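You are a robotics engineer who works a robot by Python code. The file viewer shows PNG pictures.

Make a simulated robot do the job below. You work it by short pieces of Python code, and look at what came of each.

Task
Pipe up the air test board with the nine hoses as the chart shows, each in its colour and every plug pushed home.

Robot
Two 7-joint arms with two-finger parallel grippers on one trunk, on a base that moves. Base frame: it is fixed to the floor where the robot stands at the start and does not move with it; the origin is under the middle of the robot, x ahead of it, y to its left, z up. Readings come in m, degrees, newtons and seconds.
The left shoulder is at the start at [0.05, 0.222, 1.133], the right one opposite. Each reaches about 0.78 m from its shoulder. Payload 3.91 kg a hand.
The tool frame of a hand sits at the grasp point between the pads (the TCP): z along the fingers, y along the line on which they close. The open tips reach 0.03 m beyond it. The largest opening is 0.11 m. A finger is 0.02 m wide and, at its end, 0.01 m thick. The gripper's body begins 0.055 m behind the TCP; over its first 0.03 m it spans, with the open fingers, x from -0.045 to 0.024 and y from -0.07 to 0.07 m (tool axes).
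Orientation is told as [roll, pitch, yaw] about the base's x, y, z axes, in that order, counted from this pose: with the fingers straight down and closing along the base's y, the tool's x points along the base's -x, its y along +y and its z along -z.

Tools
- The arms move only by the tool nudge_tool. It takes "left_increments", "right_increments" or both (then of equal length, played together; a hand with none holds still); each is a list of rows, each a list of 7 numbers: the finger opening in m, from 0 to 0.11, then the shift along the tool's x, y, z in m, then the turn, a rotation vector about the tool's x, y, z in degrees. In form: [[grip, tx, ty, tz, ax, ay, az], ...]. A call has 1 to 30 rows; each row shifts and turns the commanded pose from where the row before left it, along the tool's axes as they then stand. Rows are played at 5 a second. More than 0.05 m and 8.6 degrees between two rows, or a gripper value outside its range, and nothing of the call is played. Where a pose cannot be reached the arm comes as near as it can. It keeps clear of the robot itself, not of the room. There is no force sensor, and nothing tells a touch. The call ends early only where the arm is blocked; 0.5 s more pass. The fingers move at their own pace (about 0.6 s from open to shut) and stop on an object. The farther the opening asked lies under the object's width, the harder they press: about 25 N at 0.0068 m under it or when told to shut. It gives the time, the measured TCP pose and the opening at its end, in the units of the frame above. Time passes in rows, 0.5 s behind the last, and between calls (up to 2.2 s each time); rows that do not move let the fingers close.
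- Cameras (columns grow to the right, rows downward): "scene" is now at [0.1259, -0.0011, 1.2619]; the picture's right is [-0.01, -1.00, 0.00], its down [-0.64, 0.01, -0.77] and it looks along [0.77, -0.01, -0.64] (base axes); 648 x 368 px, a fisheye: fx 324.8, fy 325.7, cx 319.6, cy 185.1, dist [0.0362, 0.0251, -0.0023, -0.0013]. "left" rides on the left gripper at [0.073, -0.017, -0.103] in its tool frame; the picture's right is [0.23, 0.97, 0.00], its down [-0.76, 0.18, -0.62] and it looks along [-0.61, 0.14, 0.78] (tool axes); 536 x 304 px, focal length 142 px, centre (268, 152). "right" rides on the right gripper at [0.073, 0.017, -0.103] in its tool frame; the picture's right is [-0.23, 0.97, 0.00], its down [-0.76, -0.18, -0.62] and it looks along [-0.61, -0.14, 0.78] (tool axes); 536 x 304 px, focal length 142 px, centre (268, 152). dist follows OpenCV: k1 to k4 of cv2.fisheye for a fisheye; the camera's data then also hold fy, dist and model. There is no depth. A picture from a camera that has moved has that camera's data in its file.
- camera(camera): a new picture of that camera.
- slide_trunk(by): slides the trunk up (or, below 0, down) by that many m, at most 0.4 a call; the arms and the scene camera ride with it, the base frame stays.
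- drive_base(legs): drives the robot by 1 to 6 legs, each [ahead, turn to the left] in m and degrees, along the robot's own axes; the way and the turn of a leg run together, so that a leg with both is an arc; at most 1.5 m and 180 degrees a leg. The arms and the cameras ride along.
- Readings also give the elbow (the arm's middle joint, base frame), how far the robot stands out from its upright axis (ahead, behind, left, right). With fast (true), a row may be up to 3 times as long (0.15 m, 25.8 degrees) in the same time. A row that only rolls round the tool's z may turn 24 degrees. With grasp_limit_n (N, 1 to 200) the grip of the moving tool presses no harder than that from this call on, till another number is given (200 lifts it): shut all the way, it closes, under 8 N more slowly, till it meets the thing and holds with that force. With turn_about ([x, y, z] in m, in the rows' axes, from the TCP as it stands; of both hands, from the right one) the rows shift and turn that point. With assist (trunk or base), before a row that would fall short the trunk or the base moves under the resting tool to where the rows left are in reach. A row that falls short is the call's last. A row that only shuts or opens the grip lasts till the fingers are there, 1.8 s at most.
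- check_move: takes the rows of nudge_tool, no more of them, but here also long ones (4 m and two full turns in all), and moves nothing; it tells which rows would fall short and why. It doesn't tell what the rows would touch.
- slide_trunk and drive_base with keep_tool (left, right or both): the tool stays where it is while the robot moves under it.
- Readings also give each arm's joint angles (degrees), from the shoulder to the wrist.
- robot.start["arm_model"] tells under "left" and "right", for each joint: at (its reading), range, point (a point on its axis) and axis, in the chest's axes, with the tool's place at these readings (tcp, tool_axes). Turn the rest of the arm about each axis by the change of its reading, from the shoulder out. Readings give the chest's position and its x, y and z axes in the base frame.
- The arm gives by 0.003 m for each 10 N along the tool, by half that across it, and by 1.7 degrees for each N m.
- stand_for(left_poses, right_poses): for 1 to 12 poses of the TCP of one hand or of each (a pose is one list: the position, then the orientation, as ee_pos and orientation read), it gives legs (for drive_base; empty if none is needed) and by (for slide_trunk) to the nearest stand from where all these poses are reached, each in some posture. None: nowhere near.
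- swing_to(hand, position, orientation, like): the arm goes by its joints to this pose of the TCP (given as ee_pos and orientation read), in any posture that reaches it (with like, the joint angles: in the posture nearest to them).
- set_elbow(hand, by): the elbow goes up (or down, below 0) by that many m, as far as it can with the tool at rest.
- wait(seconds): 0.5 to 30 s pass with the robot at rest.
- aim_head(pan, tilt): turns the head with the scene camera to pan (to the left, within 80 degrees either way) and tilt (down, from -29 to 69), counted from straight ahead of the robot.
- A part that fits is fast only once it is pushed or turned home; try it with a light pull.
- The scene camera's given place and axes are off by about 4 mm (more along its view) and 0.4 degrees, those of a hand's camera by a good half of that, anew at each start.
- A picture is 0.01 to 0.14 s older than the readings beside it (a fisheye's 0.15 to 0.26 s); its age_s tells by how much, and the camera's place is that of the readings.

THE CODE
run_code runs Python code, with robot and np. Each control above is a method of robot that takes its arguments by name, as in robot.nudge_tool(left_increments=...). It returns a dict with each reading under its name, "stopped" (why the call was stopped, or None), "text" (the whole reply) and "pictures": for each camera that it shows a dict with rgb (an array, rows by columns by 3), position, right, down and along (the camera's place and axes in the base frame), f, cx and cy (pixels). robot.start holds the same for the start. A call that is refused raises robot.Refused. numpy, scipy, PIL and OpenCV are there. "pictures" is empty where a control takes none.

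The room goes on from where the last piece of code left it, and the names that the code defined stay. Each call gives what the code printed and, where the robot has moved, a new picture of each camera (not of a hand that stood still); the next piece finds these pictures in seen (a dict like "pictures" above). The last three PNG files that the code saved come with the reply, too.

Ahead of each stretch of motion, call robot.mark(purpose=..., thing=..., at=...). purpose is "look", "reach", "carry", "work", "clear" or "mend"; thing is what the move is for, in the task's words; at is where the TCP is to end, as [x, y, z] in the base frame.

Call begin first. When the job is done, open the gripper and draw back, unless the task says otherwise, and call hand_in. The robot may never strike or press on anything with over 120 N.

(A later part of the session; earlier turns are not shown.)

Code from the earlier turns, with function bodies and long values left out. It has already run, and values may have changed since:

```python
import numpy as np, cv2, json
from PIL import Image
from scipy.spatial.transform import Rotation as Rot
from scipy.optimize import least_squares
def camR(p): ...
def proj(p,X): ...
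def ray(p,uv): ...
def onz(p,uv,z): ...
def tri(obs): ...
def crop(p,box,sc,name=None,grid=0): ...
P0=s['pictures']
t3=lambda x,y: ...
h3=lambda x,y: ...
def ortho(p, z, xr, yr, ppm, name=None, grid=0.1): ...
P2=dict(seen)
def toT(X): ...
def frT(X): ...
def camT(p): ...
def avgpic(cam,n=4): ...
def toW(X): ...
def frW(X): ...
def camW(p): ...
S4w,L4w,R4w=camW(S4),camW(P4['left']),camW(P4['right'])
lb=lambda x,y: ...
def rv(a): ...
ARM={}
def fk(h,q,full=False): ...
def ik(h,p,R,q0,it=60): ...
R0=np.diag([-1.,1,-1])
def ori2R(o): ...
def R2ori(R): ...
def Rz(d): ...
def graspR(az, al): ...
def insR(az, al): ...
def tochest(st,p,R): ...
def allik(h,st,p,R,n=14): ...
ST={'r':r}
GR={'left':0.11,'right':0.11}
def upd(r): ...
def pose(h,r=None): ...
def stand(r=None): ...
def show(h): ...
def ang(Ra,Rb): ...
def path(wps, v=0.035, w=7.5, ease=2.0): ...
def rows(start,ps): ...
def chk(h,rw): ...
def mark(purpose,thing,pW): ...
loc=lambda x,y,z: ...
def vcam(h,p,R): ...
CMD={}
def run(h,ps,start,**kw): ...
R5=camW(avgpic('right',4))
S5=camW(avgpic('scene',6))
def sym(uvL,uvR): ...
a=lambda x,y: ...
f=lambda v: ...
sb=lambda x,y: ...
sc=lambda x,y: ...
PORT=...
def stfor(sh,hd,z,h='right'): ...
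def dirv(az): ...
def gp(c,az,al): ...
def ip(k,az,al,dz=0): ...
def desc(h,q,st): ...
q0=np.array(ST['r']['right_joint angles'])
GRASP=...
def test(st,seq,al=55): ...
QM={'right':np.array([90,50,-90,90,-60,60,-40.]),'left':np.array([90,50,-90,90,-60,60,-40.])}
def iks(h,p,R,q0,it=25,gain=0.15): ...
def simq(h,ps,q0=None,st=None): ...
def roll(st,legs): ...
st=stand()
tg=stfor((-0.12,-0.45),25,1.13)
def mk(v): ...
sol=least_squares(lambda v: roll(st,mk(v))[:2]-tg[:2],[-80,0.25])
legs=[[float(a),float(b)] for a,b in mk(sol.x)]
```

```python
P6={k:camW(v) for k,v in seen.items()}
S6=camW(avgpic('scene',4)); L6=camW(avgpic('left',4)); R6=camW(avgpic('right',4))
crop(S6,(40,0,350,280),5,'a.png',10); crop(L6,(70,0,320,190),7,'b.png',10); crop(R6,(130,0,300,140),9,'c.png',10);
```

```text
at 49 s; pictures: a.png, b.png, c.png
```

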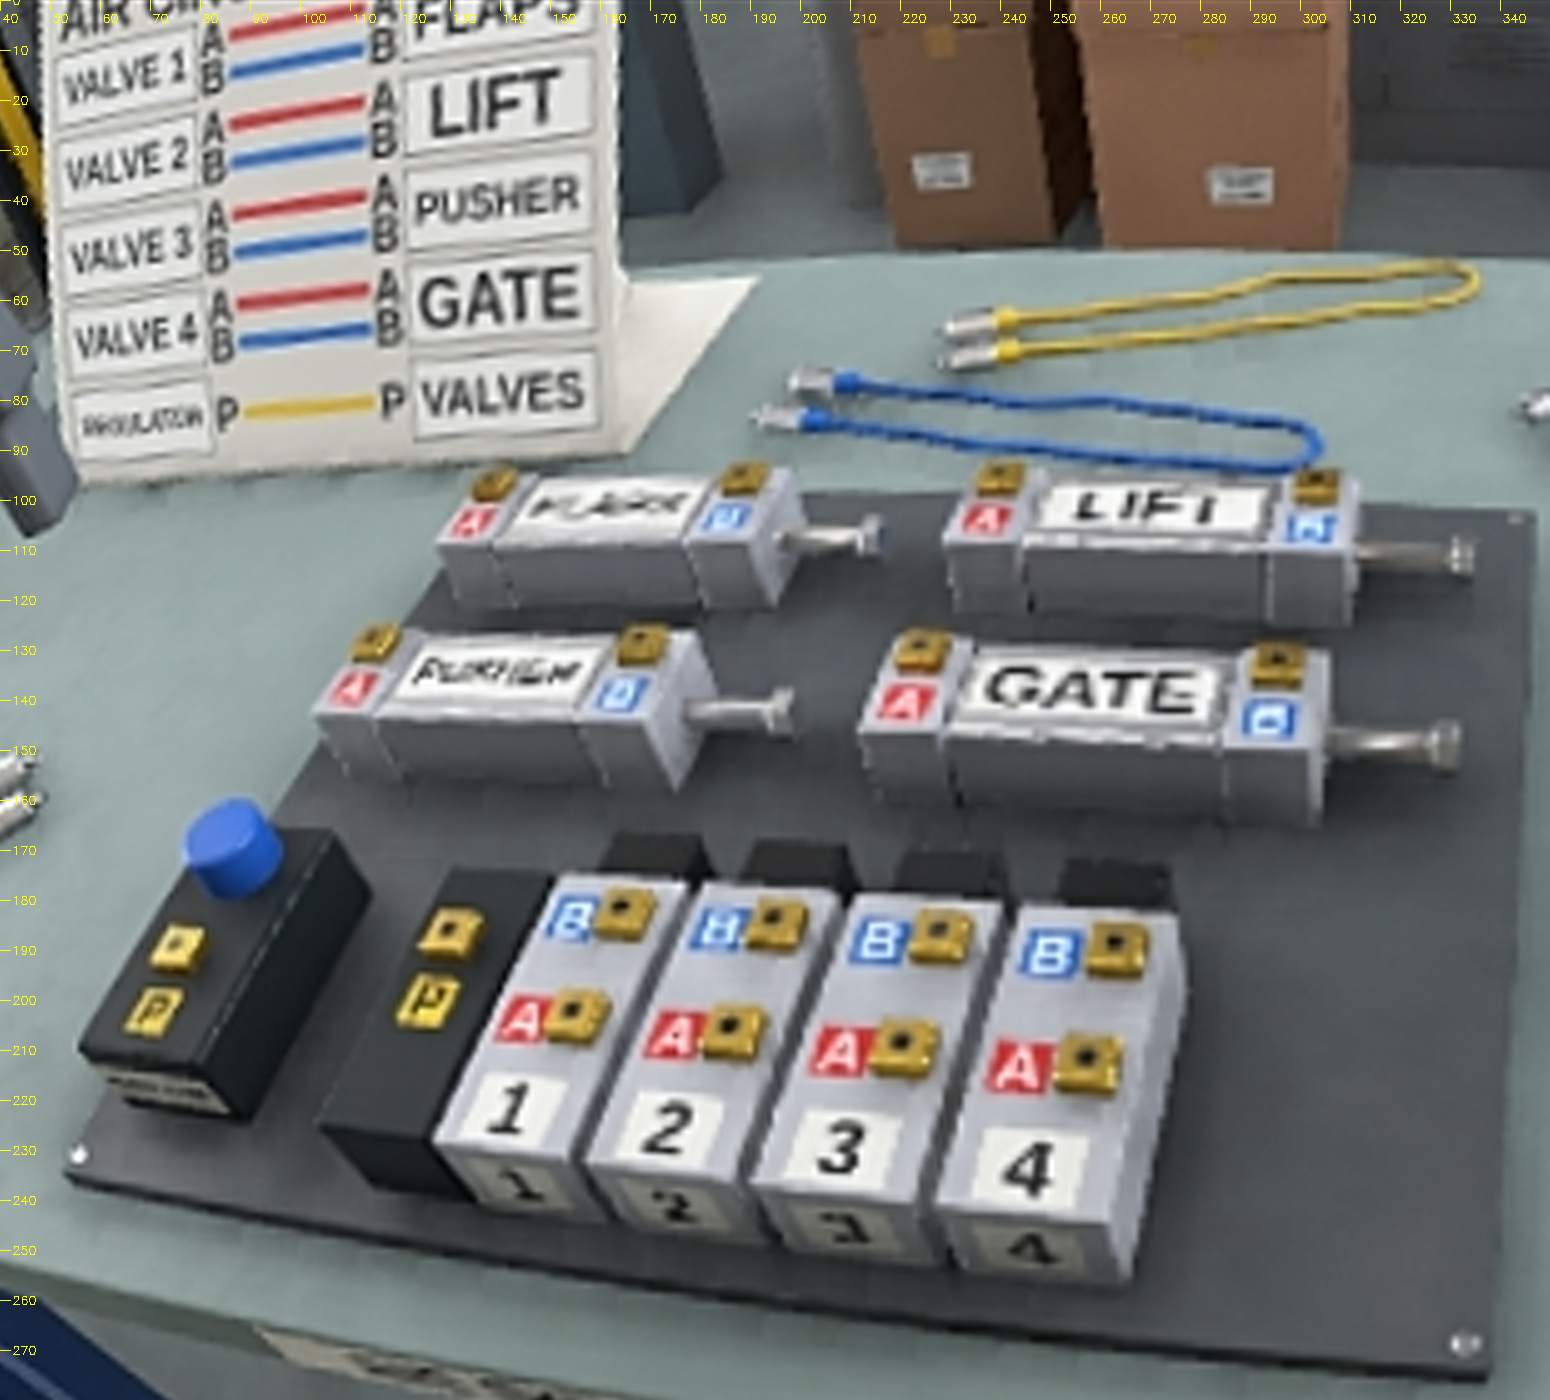

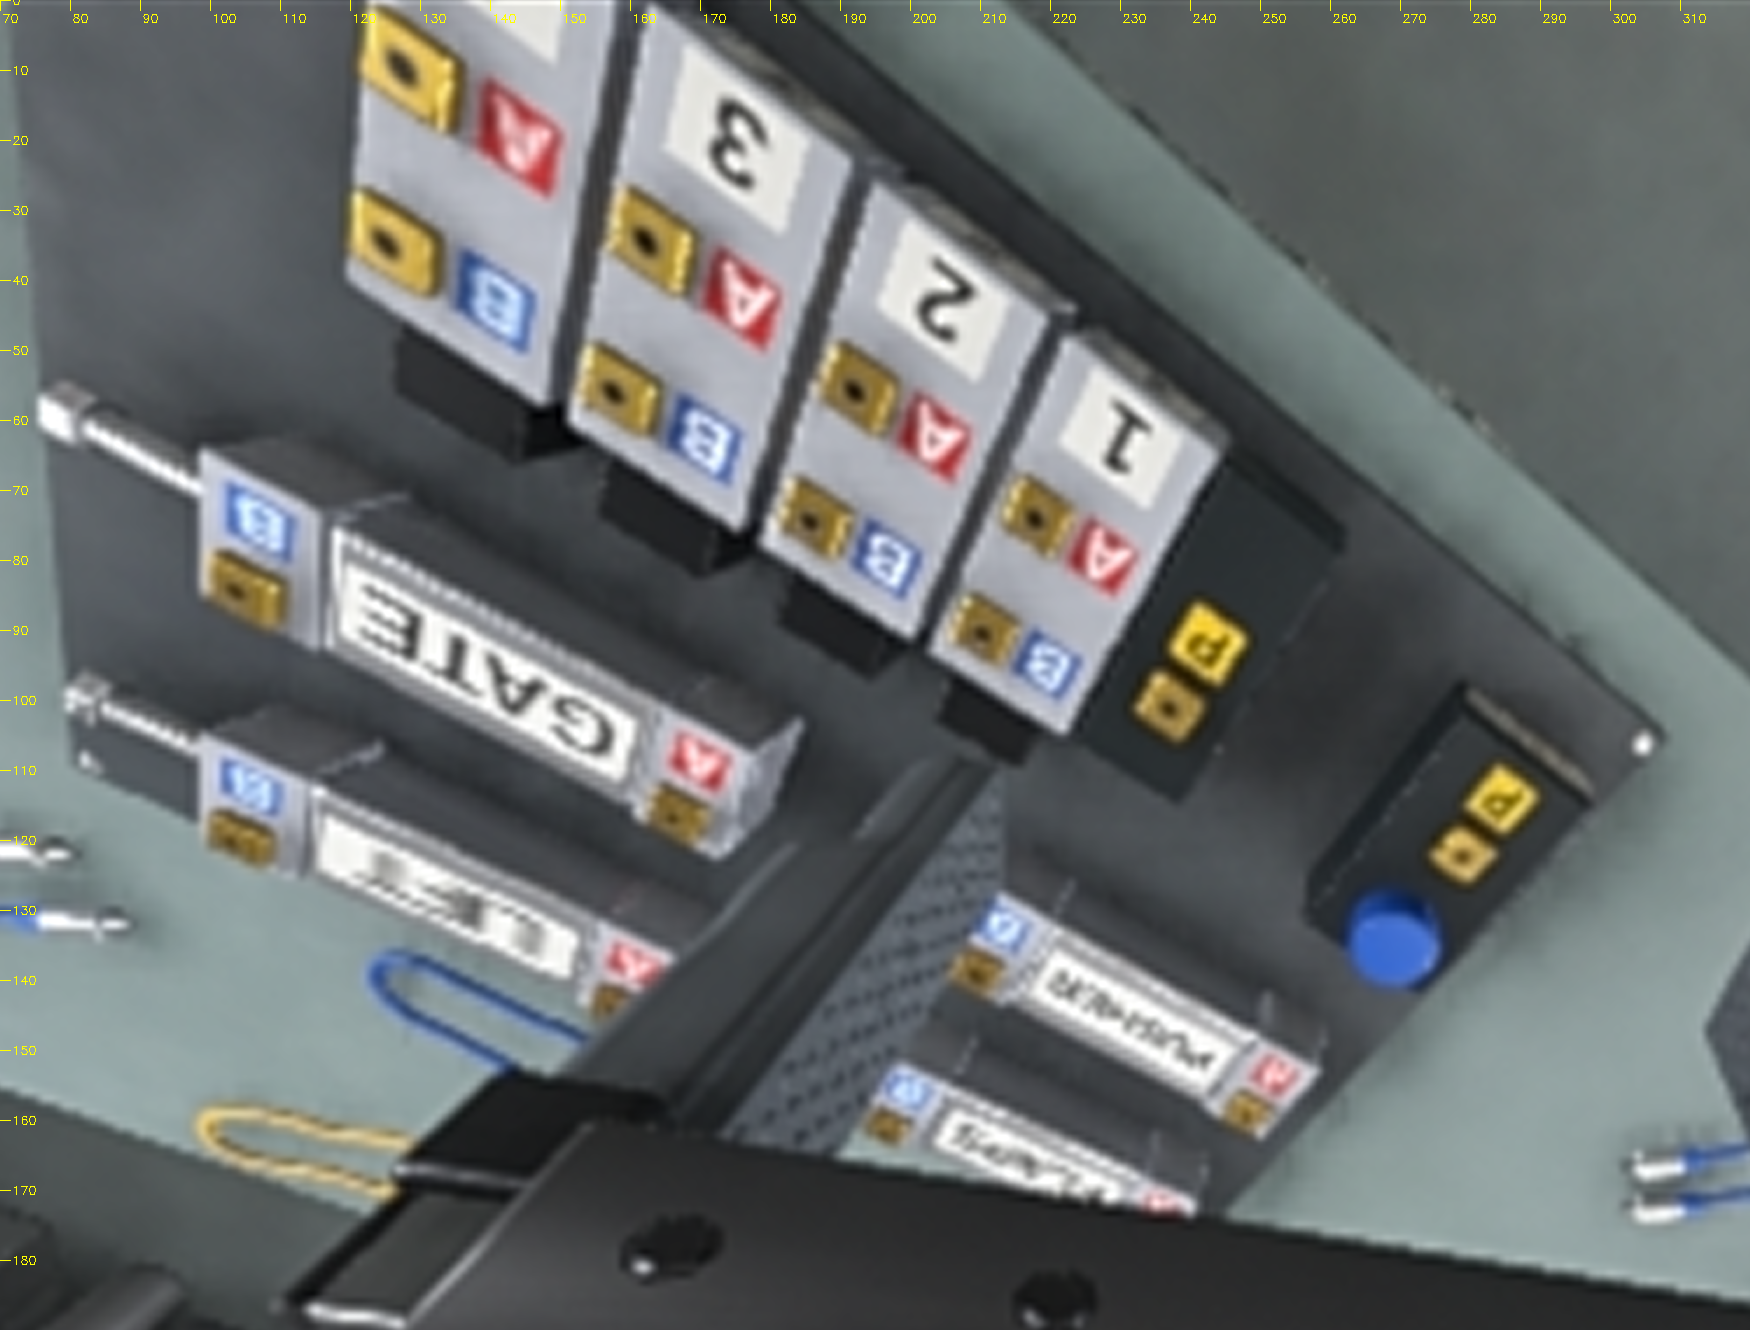

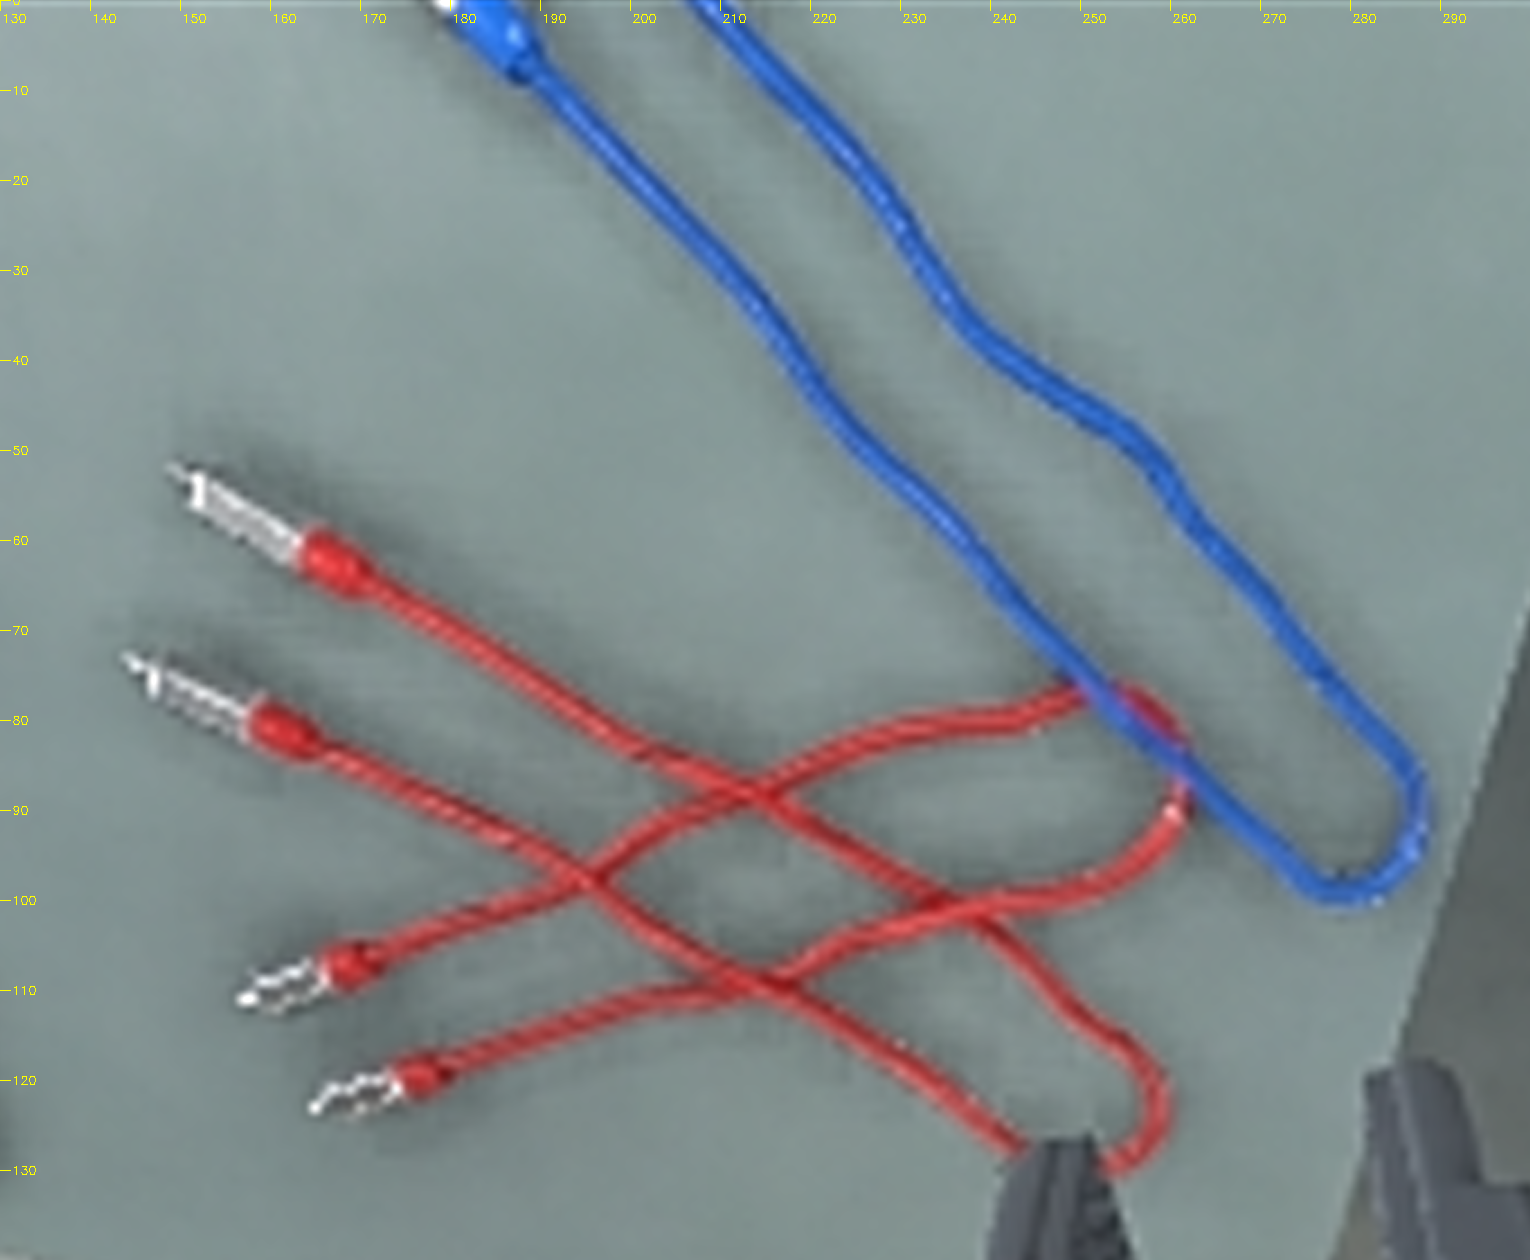

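```python
from scipy import ndimage as ndi, signal
def patch(p,X,half=0.02,res=0.00025):
    n=int(round(half/res)); g=np.arange(-n,n+1)*res
    Yg,Xg=np.meshgrid(X[1]-g,X[0]-g); uv=proj(p,np.stack([Xg,Yg,np.full_like(Xg,X[2])],-1)).astype(np.float32)
    return cv2.remap(np.ascontiguousarray(p['rgb']),uv[...,0],uv[...,1],cv2.INTER_CUBIC).astype(float),n
def peak(resp,n,res,sr):
    m=int(sr/res); w=resp[n-m:n+m+1,n-m:n+m+1]; i,j=np.unravel_index(np.argmax(w),w.shape); edge=min(i,j)==0 or max(i,j)==2*m
    return np.array([-(i-m)*res,-(j-m)*res,0]),w[i,j]*(0 if edge else 1)
def cmap(o,kind):
    R_,G,B=o[...,0],o[...,1],o[...,2]
    return {'A':R_-G-np.maximum(0,G-B)*1.5,'B':B-R_,'P':np.minimum(R_,G)-B}[kind]
def find_label(p,X,kind,sr=0.005,hs=0.0088,res=0.00025):
    o,n=patch(p,X,0.02,res); g=np.arange(-48,49)*res; d=np.maximum(abs(g)[:,None],abs(g)[None,:])
    a=((d<hs)&(d>hs-0.002)).astype(float); b=((d>=hs)&(d<hs+0.002)).astype(float); T=a/a.sum()-b/b.sum()
    dx,sc_=peak(signal.fftconvolve(np.maximum(cmap(o,kind),0),T,'same'),n,res,sr); return X+dx,sc_
def find_hole(p,X,sr=0.004,res=0.00025):
    o,n=patch(p,X,0.02,res); g=np.arange(-24,25)*res; d=np.hypot(g[:,None],g[None,:])
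    a=(d<0.0025).astype(float); b=((d>0.0035)&(d<0.0055)).astype(float); T=b/b.sum()-a/a.sum()
    lum=np.log(o[...,0].clip(0,255)+o[...,1].clip(0,255)+60); gold=signal.fftconvolve((np.minimum(o[...,0],o[...,1]*1.3)-o[...,2]>25)*1.,b/b.sum(),'same')
    dx,sc_=peak(signal.fftconvolve(lum,T,'same')*gold**2,n,res,sr); return X+dx,sc_
PT={}
for k,v in PORT.items():
    PT['h'+k]=np.array([*v,0.885])
    off=(0,0.022) if k[0] in '1234' else ((-0.022,0) if k[1]=='P' else (-0.022,0))
    PT['l'+k]=np.array([v[0]+off[0],v[1]+off[1],0.879])
PICS={'S0':('scene',camW(P0['scene'])),'L0':('left',camW(P0['left'])),'R2':('right',camW(P2['right'])),'S4':('scene',S4w),'L4':('left',L4w),'R4':('right',R4w),'S5':('scene',S5),'R5':('right',R5),'S6':('scene',S6),'L6':('left',L6),'R6':('right',R6)}
def detect(p,sr=0.005,keys=None):
    out={}
    for k,X in PT.items():
        if keys is not None and k not in keys: continue
        uv=proj(p,X); H,W_=p['rgb'].shape[:2]
        if not(6<uv[0]<W_-6 and 6<uv[1]<H-6): continue
        Y,sc_=find_hole(p,X,sr) if k[0]=='h' else find_label(p,X,k[2],sr)
        if sc_>(0.13 if k[0]=='h' else 22): out[k]=(proj(p,Y),sc_,Y-X)
    return out
def sheet(p,det,keys,sz=96):
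    tiles=[]
    for k in keys:
        o,n=patch(p,PT[k],0.016,0.032/sz); o=o.clip(0,255).astype(np.uint8)[:sz,:sz].copy()
        if k in det:
            d=(onz(p,det[k][0],PT[k][2])-PT[k])/(0.032/sz); cv2.drawMarker(o,(int(round(n-d[1])),int(round(n-d[0]))),(0,255,0),0,8,1)
        cv2.putText(o,k,(0,10),0,0.35,(255,255,255),1); tiles.append(o)
    return np.hstack(tiles)
DET={n_:detect(p,0.006) for n_,(c,p) in PICS.items()}
HK=[k for k in PT if k[0]=='h']; LK=[k for k in PT if k[0]=='l']
Image.fromarray(np.vstack([sheet(p,DET[n_],HK) for n_,(c,p) in PICS.items()])).save('a.png')
Image.fromarray(np.vstack([sheet(p,DET[n_],LK) for n_,(c,p) in PICS.items()])).save('b.png')
```

```text
at 49 s; pictures: a.png, b.png
```

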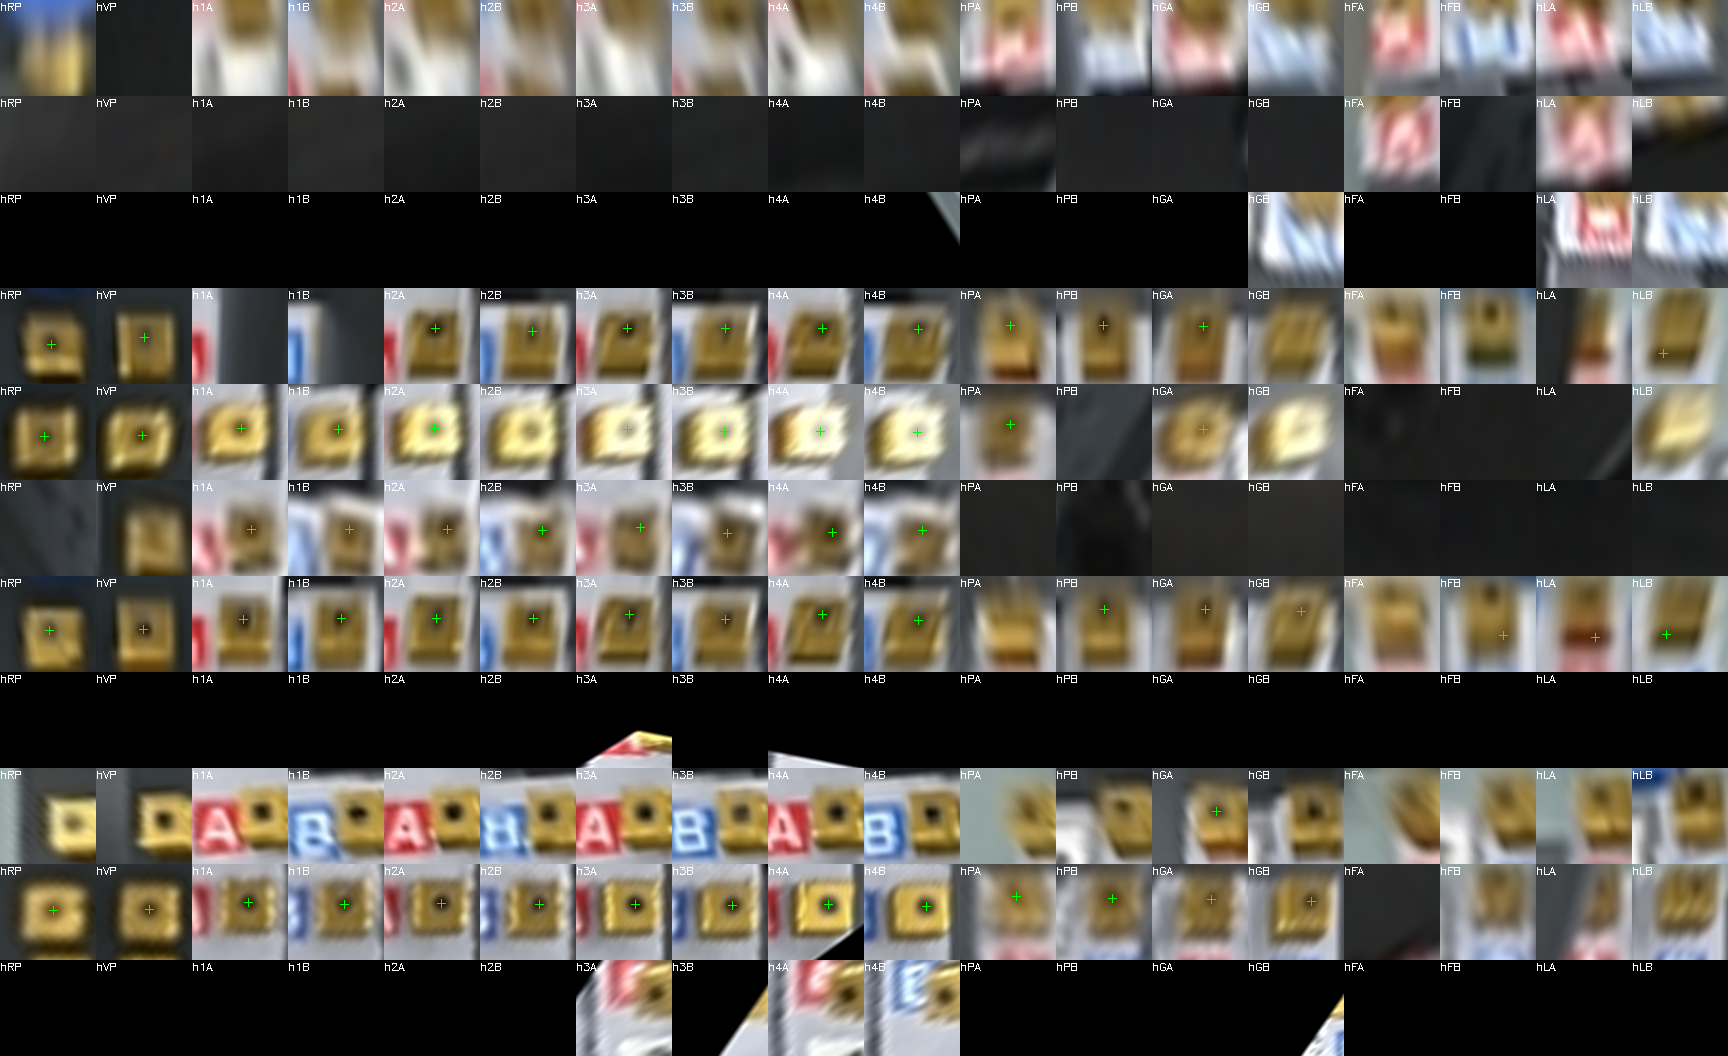

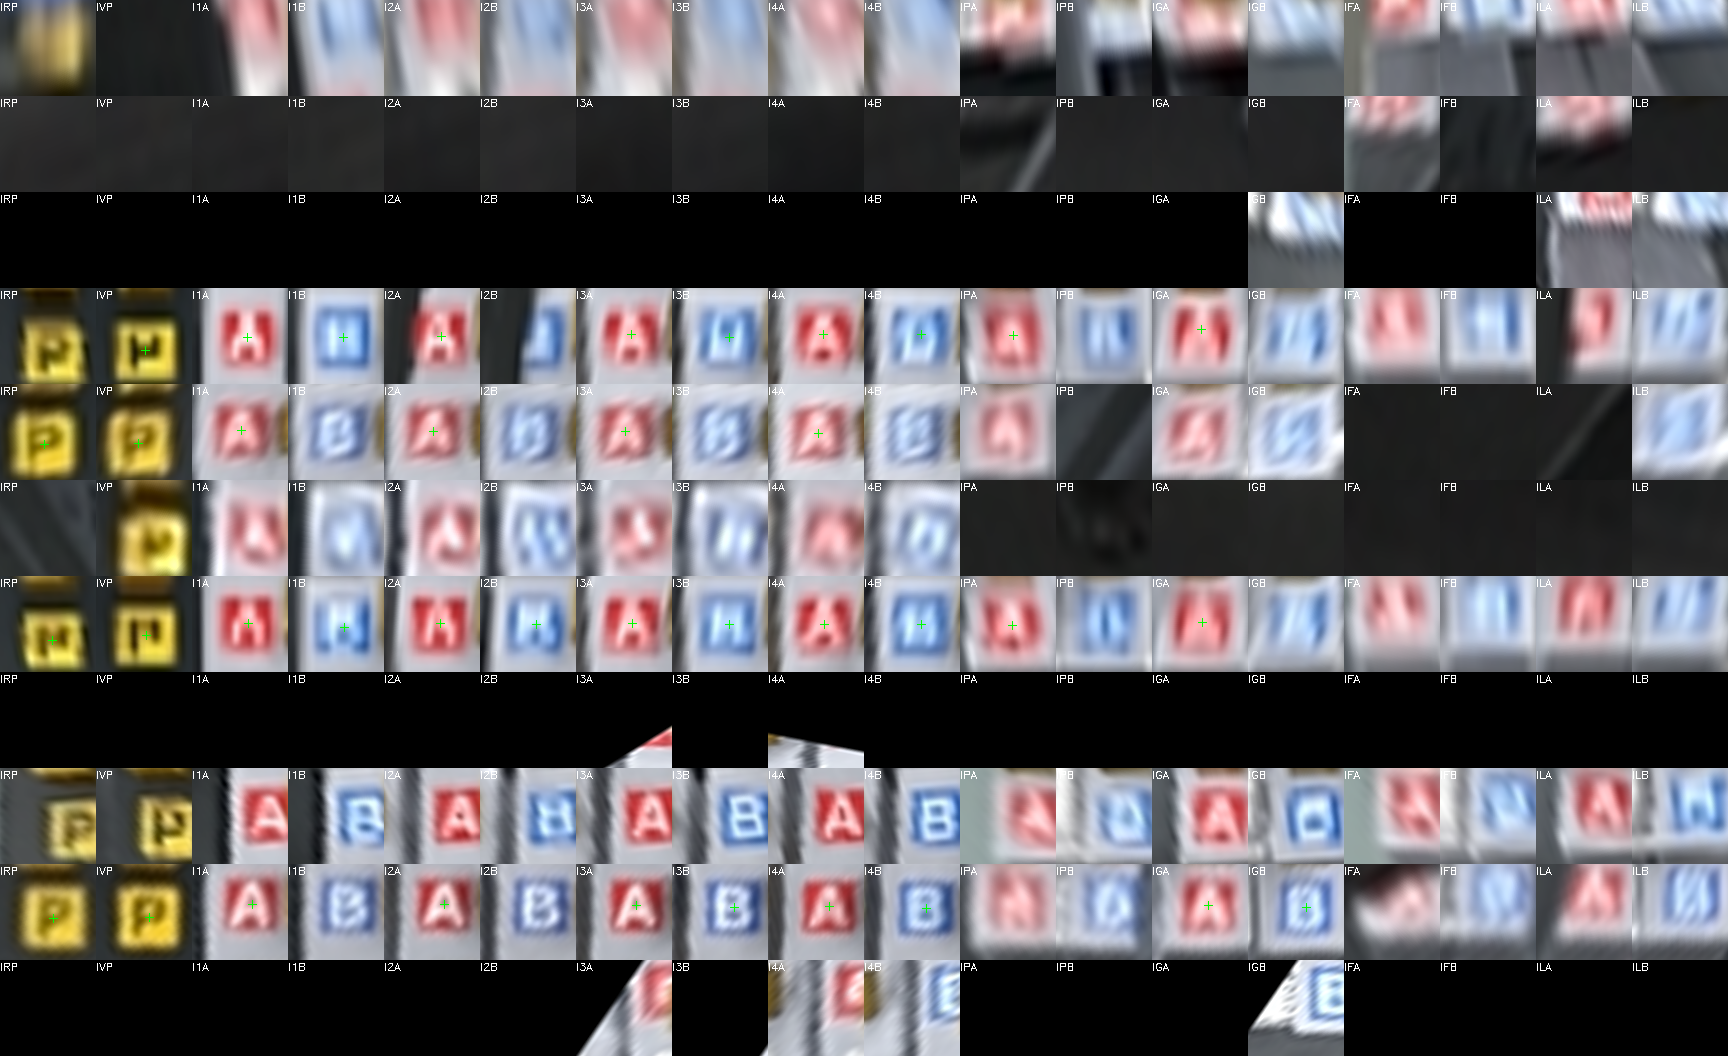

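```python
def find_label(p,X,kind,sr=0.005,hs=0.0088,res=0.00025):
    o,n=patch(p,X,sr+0.013,res); g=np.arange(-48,49)*res; d=np.maximum(abs(g)[:,None],abs(g)[None,:])
    a=((d<hs)&(d>hs-0.003)).astype(float); b=((d>=hs)&(d<hs+0.003)).astype(float); T=a/a.sum()-b/b.sum()
    dx,sc_=peak(signal.fftconvolve(np.maximum(cmap(o,kind)-(15 if kind=='B' else 0),0),T,'same'),n,res,sr); return X+dx,sc_
BN=['psi','xA','xB','y1','pitch','xc1','xc2','yPA','yGA','dAB','xRP','yRP','xVP','yVP','zv','zc','zr','dz','lvx','lvy','lcx','lcy','lpx','lpy','zvp']
BP=dict(zip(BN,[0,0.101,0.143,0.026,0.055,0.272,0.377,0.2057,-0.0406,0.13,0.112,0.2025,0.13,0.0862,0.873,0.873,0.873,0.006,0,0.021,-0.022,0,-0.023,0,0.873]))
def board(B):
    H={}
    for i in range(4):
        for c in 'AB': H['%d%s'%(i+1,c)]=([B['x'+c],B['y1']-i*B['pitch'],B['zv']],(B['lvx'],B['lvy']))
    for n_,x,y in(('P','xc1','yPA'),('G','xc1','yGA'),('F','xc2','yPA'),('L','xc2','yGA')):
        for c,d in(('A',0),('B',B['dAB'])): H[n_+c]=([B[x],B[y]-d,B['zc']],(B['lcx'],B['lcy']))
    H['RP']=([B['xRP'],B['yRP'],B['zr']],(B['lpx'],B['lpy'])); H['VP']=([B['xVP'],B['yVP'],B['zvp']],(B['lpx'],B['lpy']))
    Rb=Rz(B['psi']); o={}
    for k,(p,l) in H.items():
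        o['h'+k]=Rb@(np.array(p)+[0,0,B['dz']]); o['l'+k]=Rb@(np.array(p)+[l[0],l[1],0])
    return o
MNT={c:np.zeros(6) for c in('scene','left','right')}
def adj(p,*ds):
    q=dict(p); C=camR(p); pos=np.array(p['position'],float)
    for d in ds: pos=pos+C@d[:3]; C=C@rv(d[3:])
    q['position']=pos; q['right'],q['down'],q['along']=C.T; return q
PN={}; XO={}; XP={}   # per picture noise, extra observations, extra points
def cal(n_): c,p=PICS[n_]; return adj(p,MNT[c],PN.get(n_,np.zeros(6)))
def BA(show_=True):
    global PT
    names=[n_ for n_ in PICS if DET.get(n_) or XO.get(n_)]; cams=list(MNT); xk=list(XP)
    x0=np.r_[[BP[k] for k in BN],np.concatenate([MNT[c] for c in cams]),np.concatenate([PN.get(n_,np.zeros(6)) for n_ in names]),np.concatenate([XP[k] for k in xk]) if xk else []]
    nb=len(BN); sm={'scene':np.r_[.003,.003,.005,[np.radians(.3)]*3],'left':np.r_[.002,.002,.003,[np.radians(.2)]*3]}; sm['right']=sm['left']; sn=np.r_[[.0006]*3,[np.radians(.08)]*3]
    def un(x):
        B=dict(zip(BN,x[:nb])); M={c:x[nb+6*i:nb+6*i+6] for i,c in enumerate(cams)}; o=nb+18
        N={n_:x[o+6*i:o+6*i+6] for i,n_ in enumerate(names)}; o+=6*len(names); return B,M,N,{k:x[o+3*i:o+3*i+3] for i,k in enumerate(xk)}
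    def f(x,per=False):
        B,M,N,Xp=un(x); P=board(B); P.update(Xp); out=[]; pp={}
        for n_ in names:
            c,p=PICS[n_]; q=adj(p,M[c],N[n_]); D={k:v[0] for k,v in DET.get(n_,{}).items()}; D.update(XO.get(n_,{}))
            e=proj(q,np.array([P[k] for k in D]))-np.array(list(D.values())); pp[n_]=dict(zip(D,e)); e=e.ravel()/0.25
            out.append(np.sign(e)*np.sqrt(2*np.log1p(e**2/4)*2)); out.append(N[n_]/sn)
        if per: return pp
        return np.concatenate(out+[M[c]/sm[c] for c in cams]+[(x[:nb]-x0[:nb])/np.r_[1,[0.02]*(nb-1)]])
    s_=least_squares(f,x0,x_scale=np.r_[0.1,[1e-3]*(len(x0)-1)],max_nfev=25); B,M,N,Xp=un(s_.x); BP.update(B); MNT.update(M); PN.update(N); XP.update(Xp); PT=board(BP)
    if show_:
        sd=np.sqrt(np.diag(np.linalg.inv(s_.jac.T@s_.jac)))
        print({k:(round(BP[k],4),round(sd[i],4)) for i,k in enumerate(BN)})
        for i,c in enumerate(cams): print(c,(M[c][:3]*1e3).round(1),np.degrees(M[c][3:]).round(2),'sd',(sd[nb+6*i:nb+6*i+3]*1e3).round(1))
        for n_,e in f(s_.x,True).items():
            E=np.array(list(e.values())); print(n_,len(e),'rms',np.sqrt((E**2).mean()).round(2),(N[n_][:3]*1e3).round(1),np.degrees(N[n_][3:]).round(2),[k for k in e if np.abs(e[k]).max()>0.9])
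        for k in xk: print(k,XP[k])
def detect(p,sr=0.005,keys=None,th=(0.13,12)):
    out={}
    for k,X in PT.items():
        if keys is not None and k not in keys: continue
        uv=proj(p,X); H,W_=p['rgb'].shape[:2]; cs=proj(p,X+np.array([[1,1,0],[1,-1,0],[-1,1,0],[-1,-1,0]])*(0.006 if k[0]=='h' else 0.011))
        if cs.min()<0 or cs[:,0].max()>W_-1 or cs[:,1].max()>H-1: continue
        Y,sc_=find_hole(p,X,sr) if k[0]=='h' else find_label(p,X,k[2],sr)
        if sc_>th[k[0]!='h']: out[k]=(proj(p,Y),sc_,Y-X)
    return out
PT=board(BP)
DET={n_:detect(cal(n_),0.012,LK) for n_ in PICS}; BA(False)
DET={n_:detect(cal(n_),0.004) for n_ in PICS}; BA(False)
DET={n_:detect(cal(n_),0.003) for n_ in PICS}; BA()
Image.fromarray(np.vstack([sheet(cal(n_),DET[n_],HK) for n_ in PICS])).save('a.png')
Image.fromarray(np.vstack([sheet(cal(n_),DET[n_],LK) for n_ in PICS])).save('b.png')
```

```text
{'psi': (np.float64(-0.1416), np.float64(0.1006)), 'xA': (np.float64(0.0992), np.float64(0.0006)), 'xB': (np.float64(0.1412), np.float64(0.0006)), 'y1': (np.float64(0.0243), np.float64(0.0007)), 'pitch': (np.float64(0.056), np.float64(0.0001)), 'xc1': (np.float64(0.2719), np.float64(0.0005)), 'xc2': (np.float64(0.3817), np.float64(0.0005)), 'yPA': (np.float64(0.2071), np.float64(0.0008)), 'yGA': (np.float64(-0.0426), np.float64(0.0007)), 'dAB': (np.float64(0.1319), np.float64(0.0003)), 'xRP': (np.float64(0.1097), np.float64(0.0007)), 'yRP': (np.float64(0.2041), np.float64(0.0007)), 'xVP': (np.float64(0.1264), np.float64(0.0007)), 'yVP': (np.float64(0.0865), np.float64(0.0007)), 'zv': (np.float64(0.8729), np.float64(0.0016)), 'zc': (np.float64(0.8731), np.float64(0.0017)), 'zr': (np.float64(0.8722), np.float64(0.0017)), 'dz': (np.float64(0.0076), np.float64(0.0001)), 'lvx': (np.float64(-0.0001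), np.float64(0.0001)), 'lvy': (np.float64(0.0212), np.float64(0.0001)), 'lcx': (np.float64(-0.0227), np.float64(0.0003)), 'lcy': (np.float64(-0.0002), np.float64(0.0002)), 'lpx': (np.float64(-0.0242), np.float64(0.0003)), 'lpy': (np.float64(-0.0002), np.float64(0.0002)), 'zvp': (np.float64(0.8727), np.float64(0.0017))}
scene [ 0.3 -1.7 -2.8] [-0.31  0.01  0.18] sd [1.1 1.4 1.7]
left [ 0.7 -0.1  1. ] [ 0.01  0.16 -0.1 ] sd [0.9 1.2 1.7]
right [ 1.4 -0.6 -1.1] [-0.    0.02  0.18] sd [1.3 1.4 1.6]
S0 14 rms 0.32 [0.  0.1 0.1] [-0.02  0.05  0.07] ['lFA']
L0 4 rms 0.15 [ 0.3 -0.   0.3] [0.01 0.08 0.01] []
R2 1 rms 0.17 [ 0.  -0.4 -0.1] [ 0.05 -0.01  0.09] []
S4 31 rms 0.19 [-0.1  0.2 -0.3] [0.01 0.   0.02] []
L4 26 rms 0.1 [-0.1  0.1 -0.4] [-0.02 -0.06 -0.01] []
R4 17 rms 0.2 [0.2 0.1 0. ] [-0.02  0.02 -0.01] []
S5 34 rms 0.17 [-0.1 -0.2  0.2] [-0.03  0.01 -0.03] []
S6 36 rms 0.18 [ 0.1 -0.2 -0. ] [ 0.02 -0.06 -0.05] []
L6 33 rms 0.09 [-0.2 -0.1  0.1] [ 0.02  0.01 -0.01] []
R6 5 rms 0.29 [-0.1  0.3 -0. ] [-0.04 -0.01 -0.05] []
at 49 s; pictures: a.png, b.png
```

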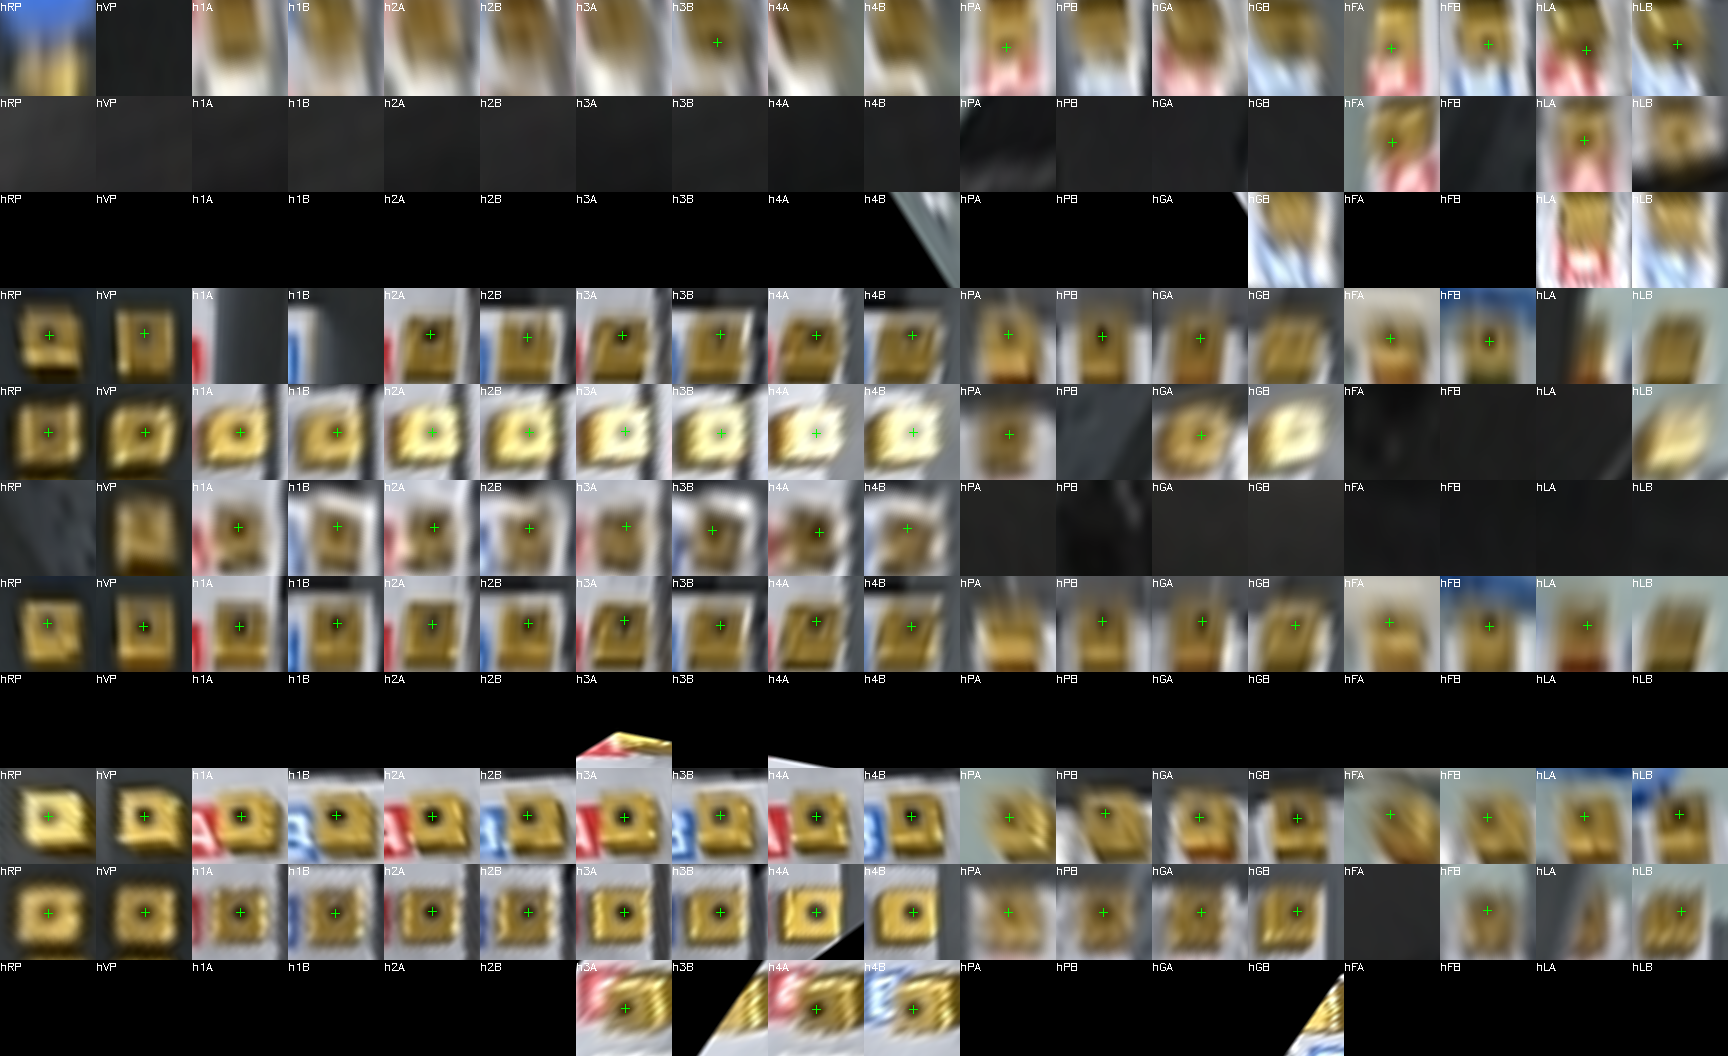

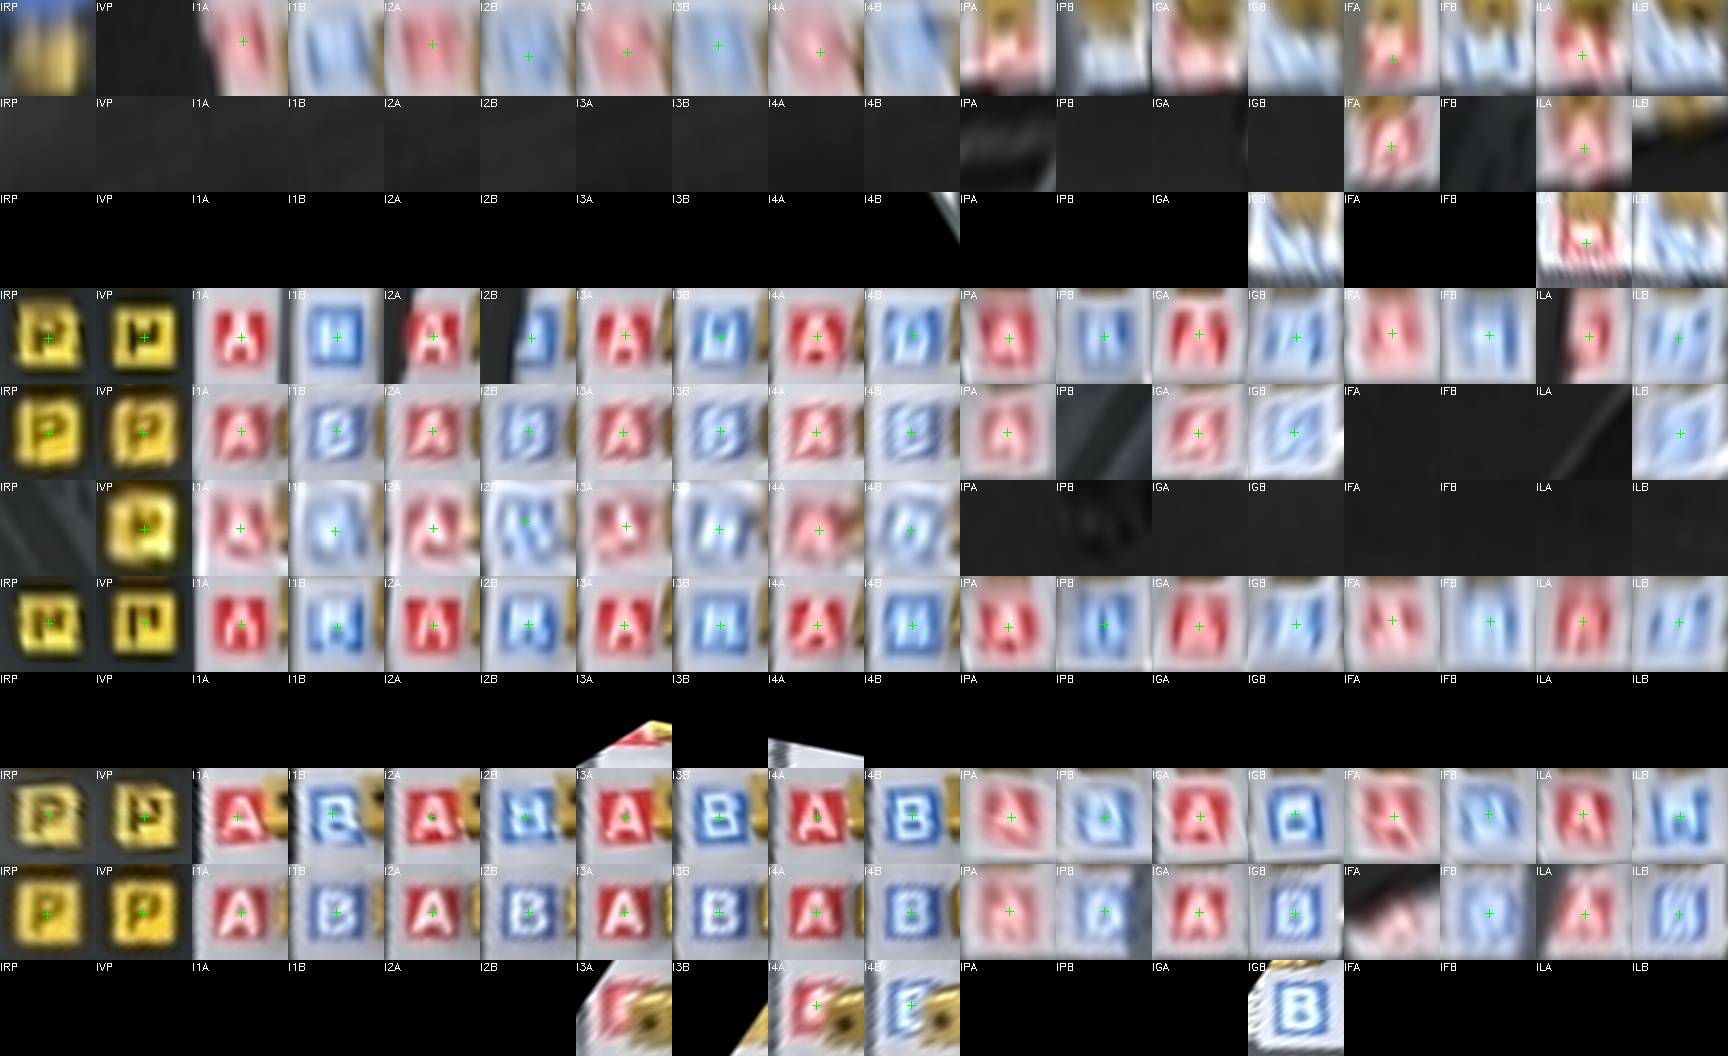

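```python
def boot_px(p,X,col,rad=0.009):
    # centre of the coloured boot near X: the thickest spot of the colour
    o,n=patch(p,X,0.03,0.0005); m={'r':o[...,0]-o[...,1],'b':o[...,2]-o[...,0]-15,'y':o[...,0]-o[...,2]}[col].clip(0,None)
    dx,_=peak(ndi.gaussian_filter(m,7),n,0.0005,rad); return proj(p,X+dx)
for k,X,col,ns in(('Ra1',[0.249,-0.414,0.829],'r',['S5','S6','R6']),('Ra2',[0.204,-0.394,0.829],'r',['S5','S6','R6']),('Rb1',[0.145,-0.403,0.829],'r',['S5','S6','R6']),('Rb2',[0.114,-0.42,0.829],'r',['S5','S6','R6']),
   ('Br2',[0.354,-0.459,0.829],'b',['S0','S5','S6','R6']),('Br1',[0.388,-0.478,0.829],'b',['S0','S5','S6']),('Y2',[0.57,0.013,0.829],'y',['S0','L0','R2','S5','S6']),('Bm2',[0.506,0.095,0.829],'b',['S0','L0','R2','S5','S6'])):
    X=np.array(X)
    for i in range(2): X,e=tri([(cal(n_),boot_px(cal(n_),X,col,0.014)) for n_ in ns])
    print(k,X,e)
ortho(cal('S6'),0.829,(0.05,0.55),(-0.7,-0.2),2000,'a.png',0.05);
```

```text
Ra1 [ 0.2418 -0.413   0.8305] [[-0.4, -0.2], [0.6, 0.2], [-0.1, 0.1]]
Ra2 [ 0.199  -0.3935  0.83  ] [[-0.4, -0.3], [0.3, 0.2], [0.1, 0.2]]
Rb1 [ 0.1385 -0.4014  0.832 ] [[-0.4, 0.2], [0.5, -0.4], [0.0, 0.2]]
Rb2 [ 0.1083 -0.4177  0.8321] [[-0.6, 0.2], [0.6, -0.5], [0.1, 0.3]]
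Br2 [ 0.3483 -0.462   0.8314] [[1.7, 1.3], [0.7, -0.8], [1.4, -0.8], [-0.3, 0.1]]
Br1 [ 0.3783 -0.4774  0.8317] [[1.2, 0.9], [0.6, -0.7], [0.7, -0.5]]
Y2 [0.5697 0.0109 0.8277] [[-0.4, 0.2], [0.0, -0.0], [-0.4, 0.1], [-0.6, 0.0], [0.4, 0.1]]
Bm2 [0.5041 0.0957 0.828 ] [[0.2, 0.4], [0.1, 0.0], [-1.3, -0.5], [-0.0, 0.0], [0.5, -0.0]]
at 49 s; pictures: a.png
```

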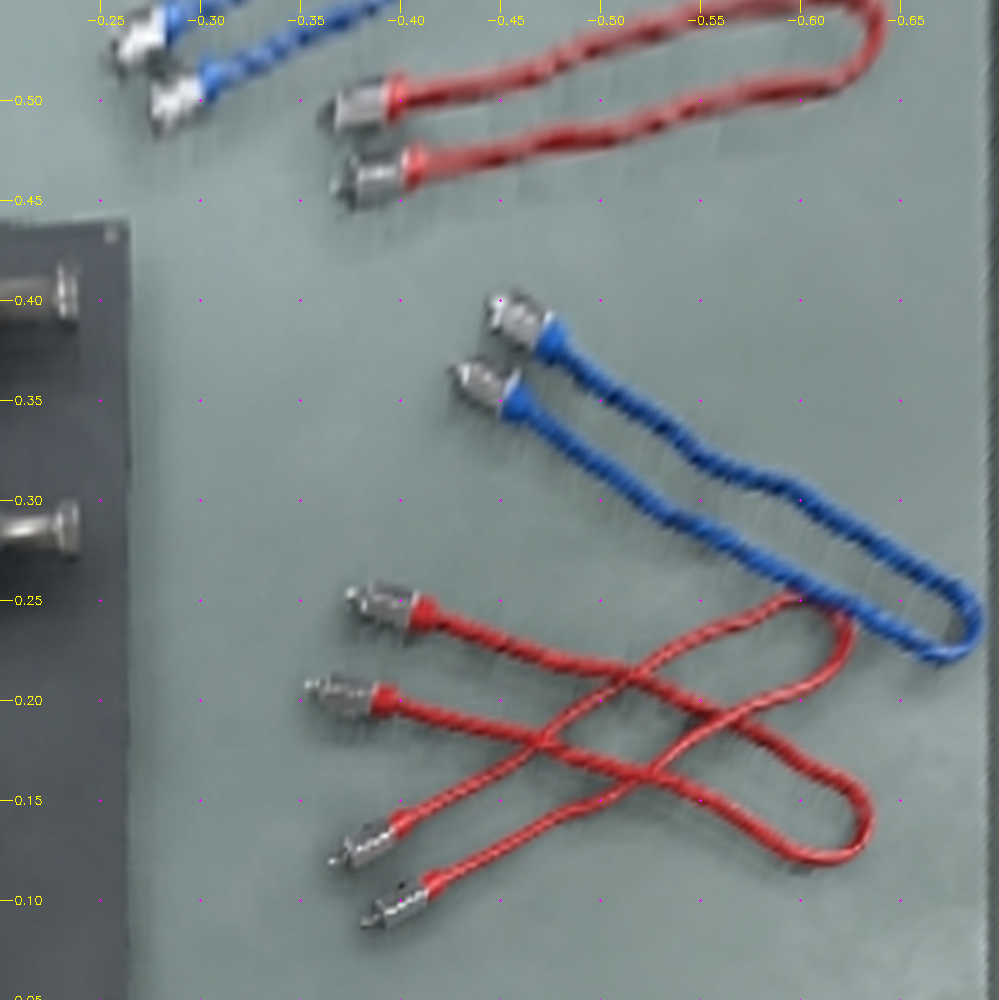

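```python
AL=55
def pathn(wps,n,**kw):
    ps=path(wps,**kw)
    return ps+[ps[-1]]*(n-len(ps))
def run2(psr,str_,psl,stl,**kw):
    n=max(len(psr),len(psl)); psr=psr+[psr[-1]]*(n-len(psr)); psl=psl+[psl[-1]]*(n-len(psl))
    a,b=rows(str_,psr),rows(stl,psl); c=robot.check_move(right_increments=a,left_increments=b); print(c['text'])
    assert 'every row is in reach' in c['text']
    r=upd(robot.nudge_tool(right_increments=a,left_increments=b,**kw))
    for h,ps in(('right',psr),('left',psl)):
        GR[h]=ps[-1][2]; CMD[h]=ps[-1][:2]; p,R=pose(h); print('err mm',((p-ps[-1][0])*1000).round(1),'deg',np.degrees(Rot.from_matrix(R@ps[-1][1].T).as_rotvec()).round(2)); show(h)
    return r
st=stand(); Rs=Rz(st[2])
gR=graspR(60,AL); gP=np.array([0.356,-0.447,0.850])-0.02*dirv(60)
pre=gP-0.035*gR[:,2]+[0,0,0.02]
p,R=pose('right'); wr=[(p,R,0.03),(pre,gR,0.028)]
pl,Rl=pose('left'); wl=[(pl,Rl,0.11),(loc(0.42,0.40,1.12),Rs@Rz(88)@R0,0.07),(loc(0.30,0.50,1.10),Rs@graspR(-3,20),0.03)]
mark('reach','blue hose, first plug',pre)
r=run2(path(wr,v=0.025,w=5,ease=3),wr[0],path(wl,w=8.2),wl[0])
```

```text
every row is in reach
>> left joints allow a turn about the tool's z of: [170.0, -160.0]
>> right joints allow a turn about the tool's z of: [260.0, -90.0]
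err mm [-0.8  0.5  0.6] deg [-0.23  0.   -0.11]
right p [ 0.3309 -0.4886  0.8907] z [ 0.411  0.706 -0.576] x [0.288 0.499 0.817] w 0.0286 q [103.3, 86.1, -130.0, 90.2, -24.1, 29.6, -82.6] elb [ 0.012 -0.719  1.129] t 54.2
err mm [-0.3  0.6  0.3] deg [-0.23 -0.19 -0.13]
left p [-0.1883  0.301   1.1003] z [ 0.325  0.112 -0.939] x [0.883 0.32  0.344] w 0.0304 q [130.9, 104.2, -92.1, 110.2, -87.1, 108.6, 4.1] elb [-0.457  0.201  1.1  ] t 54.2
at 54 s; pictures: scene, right, left
```

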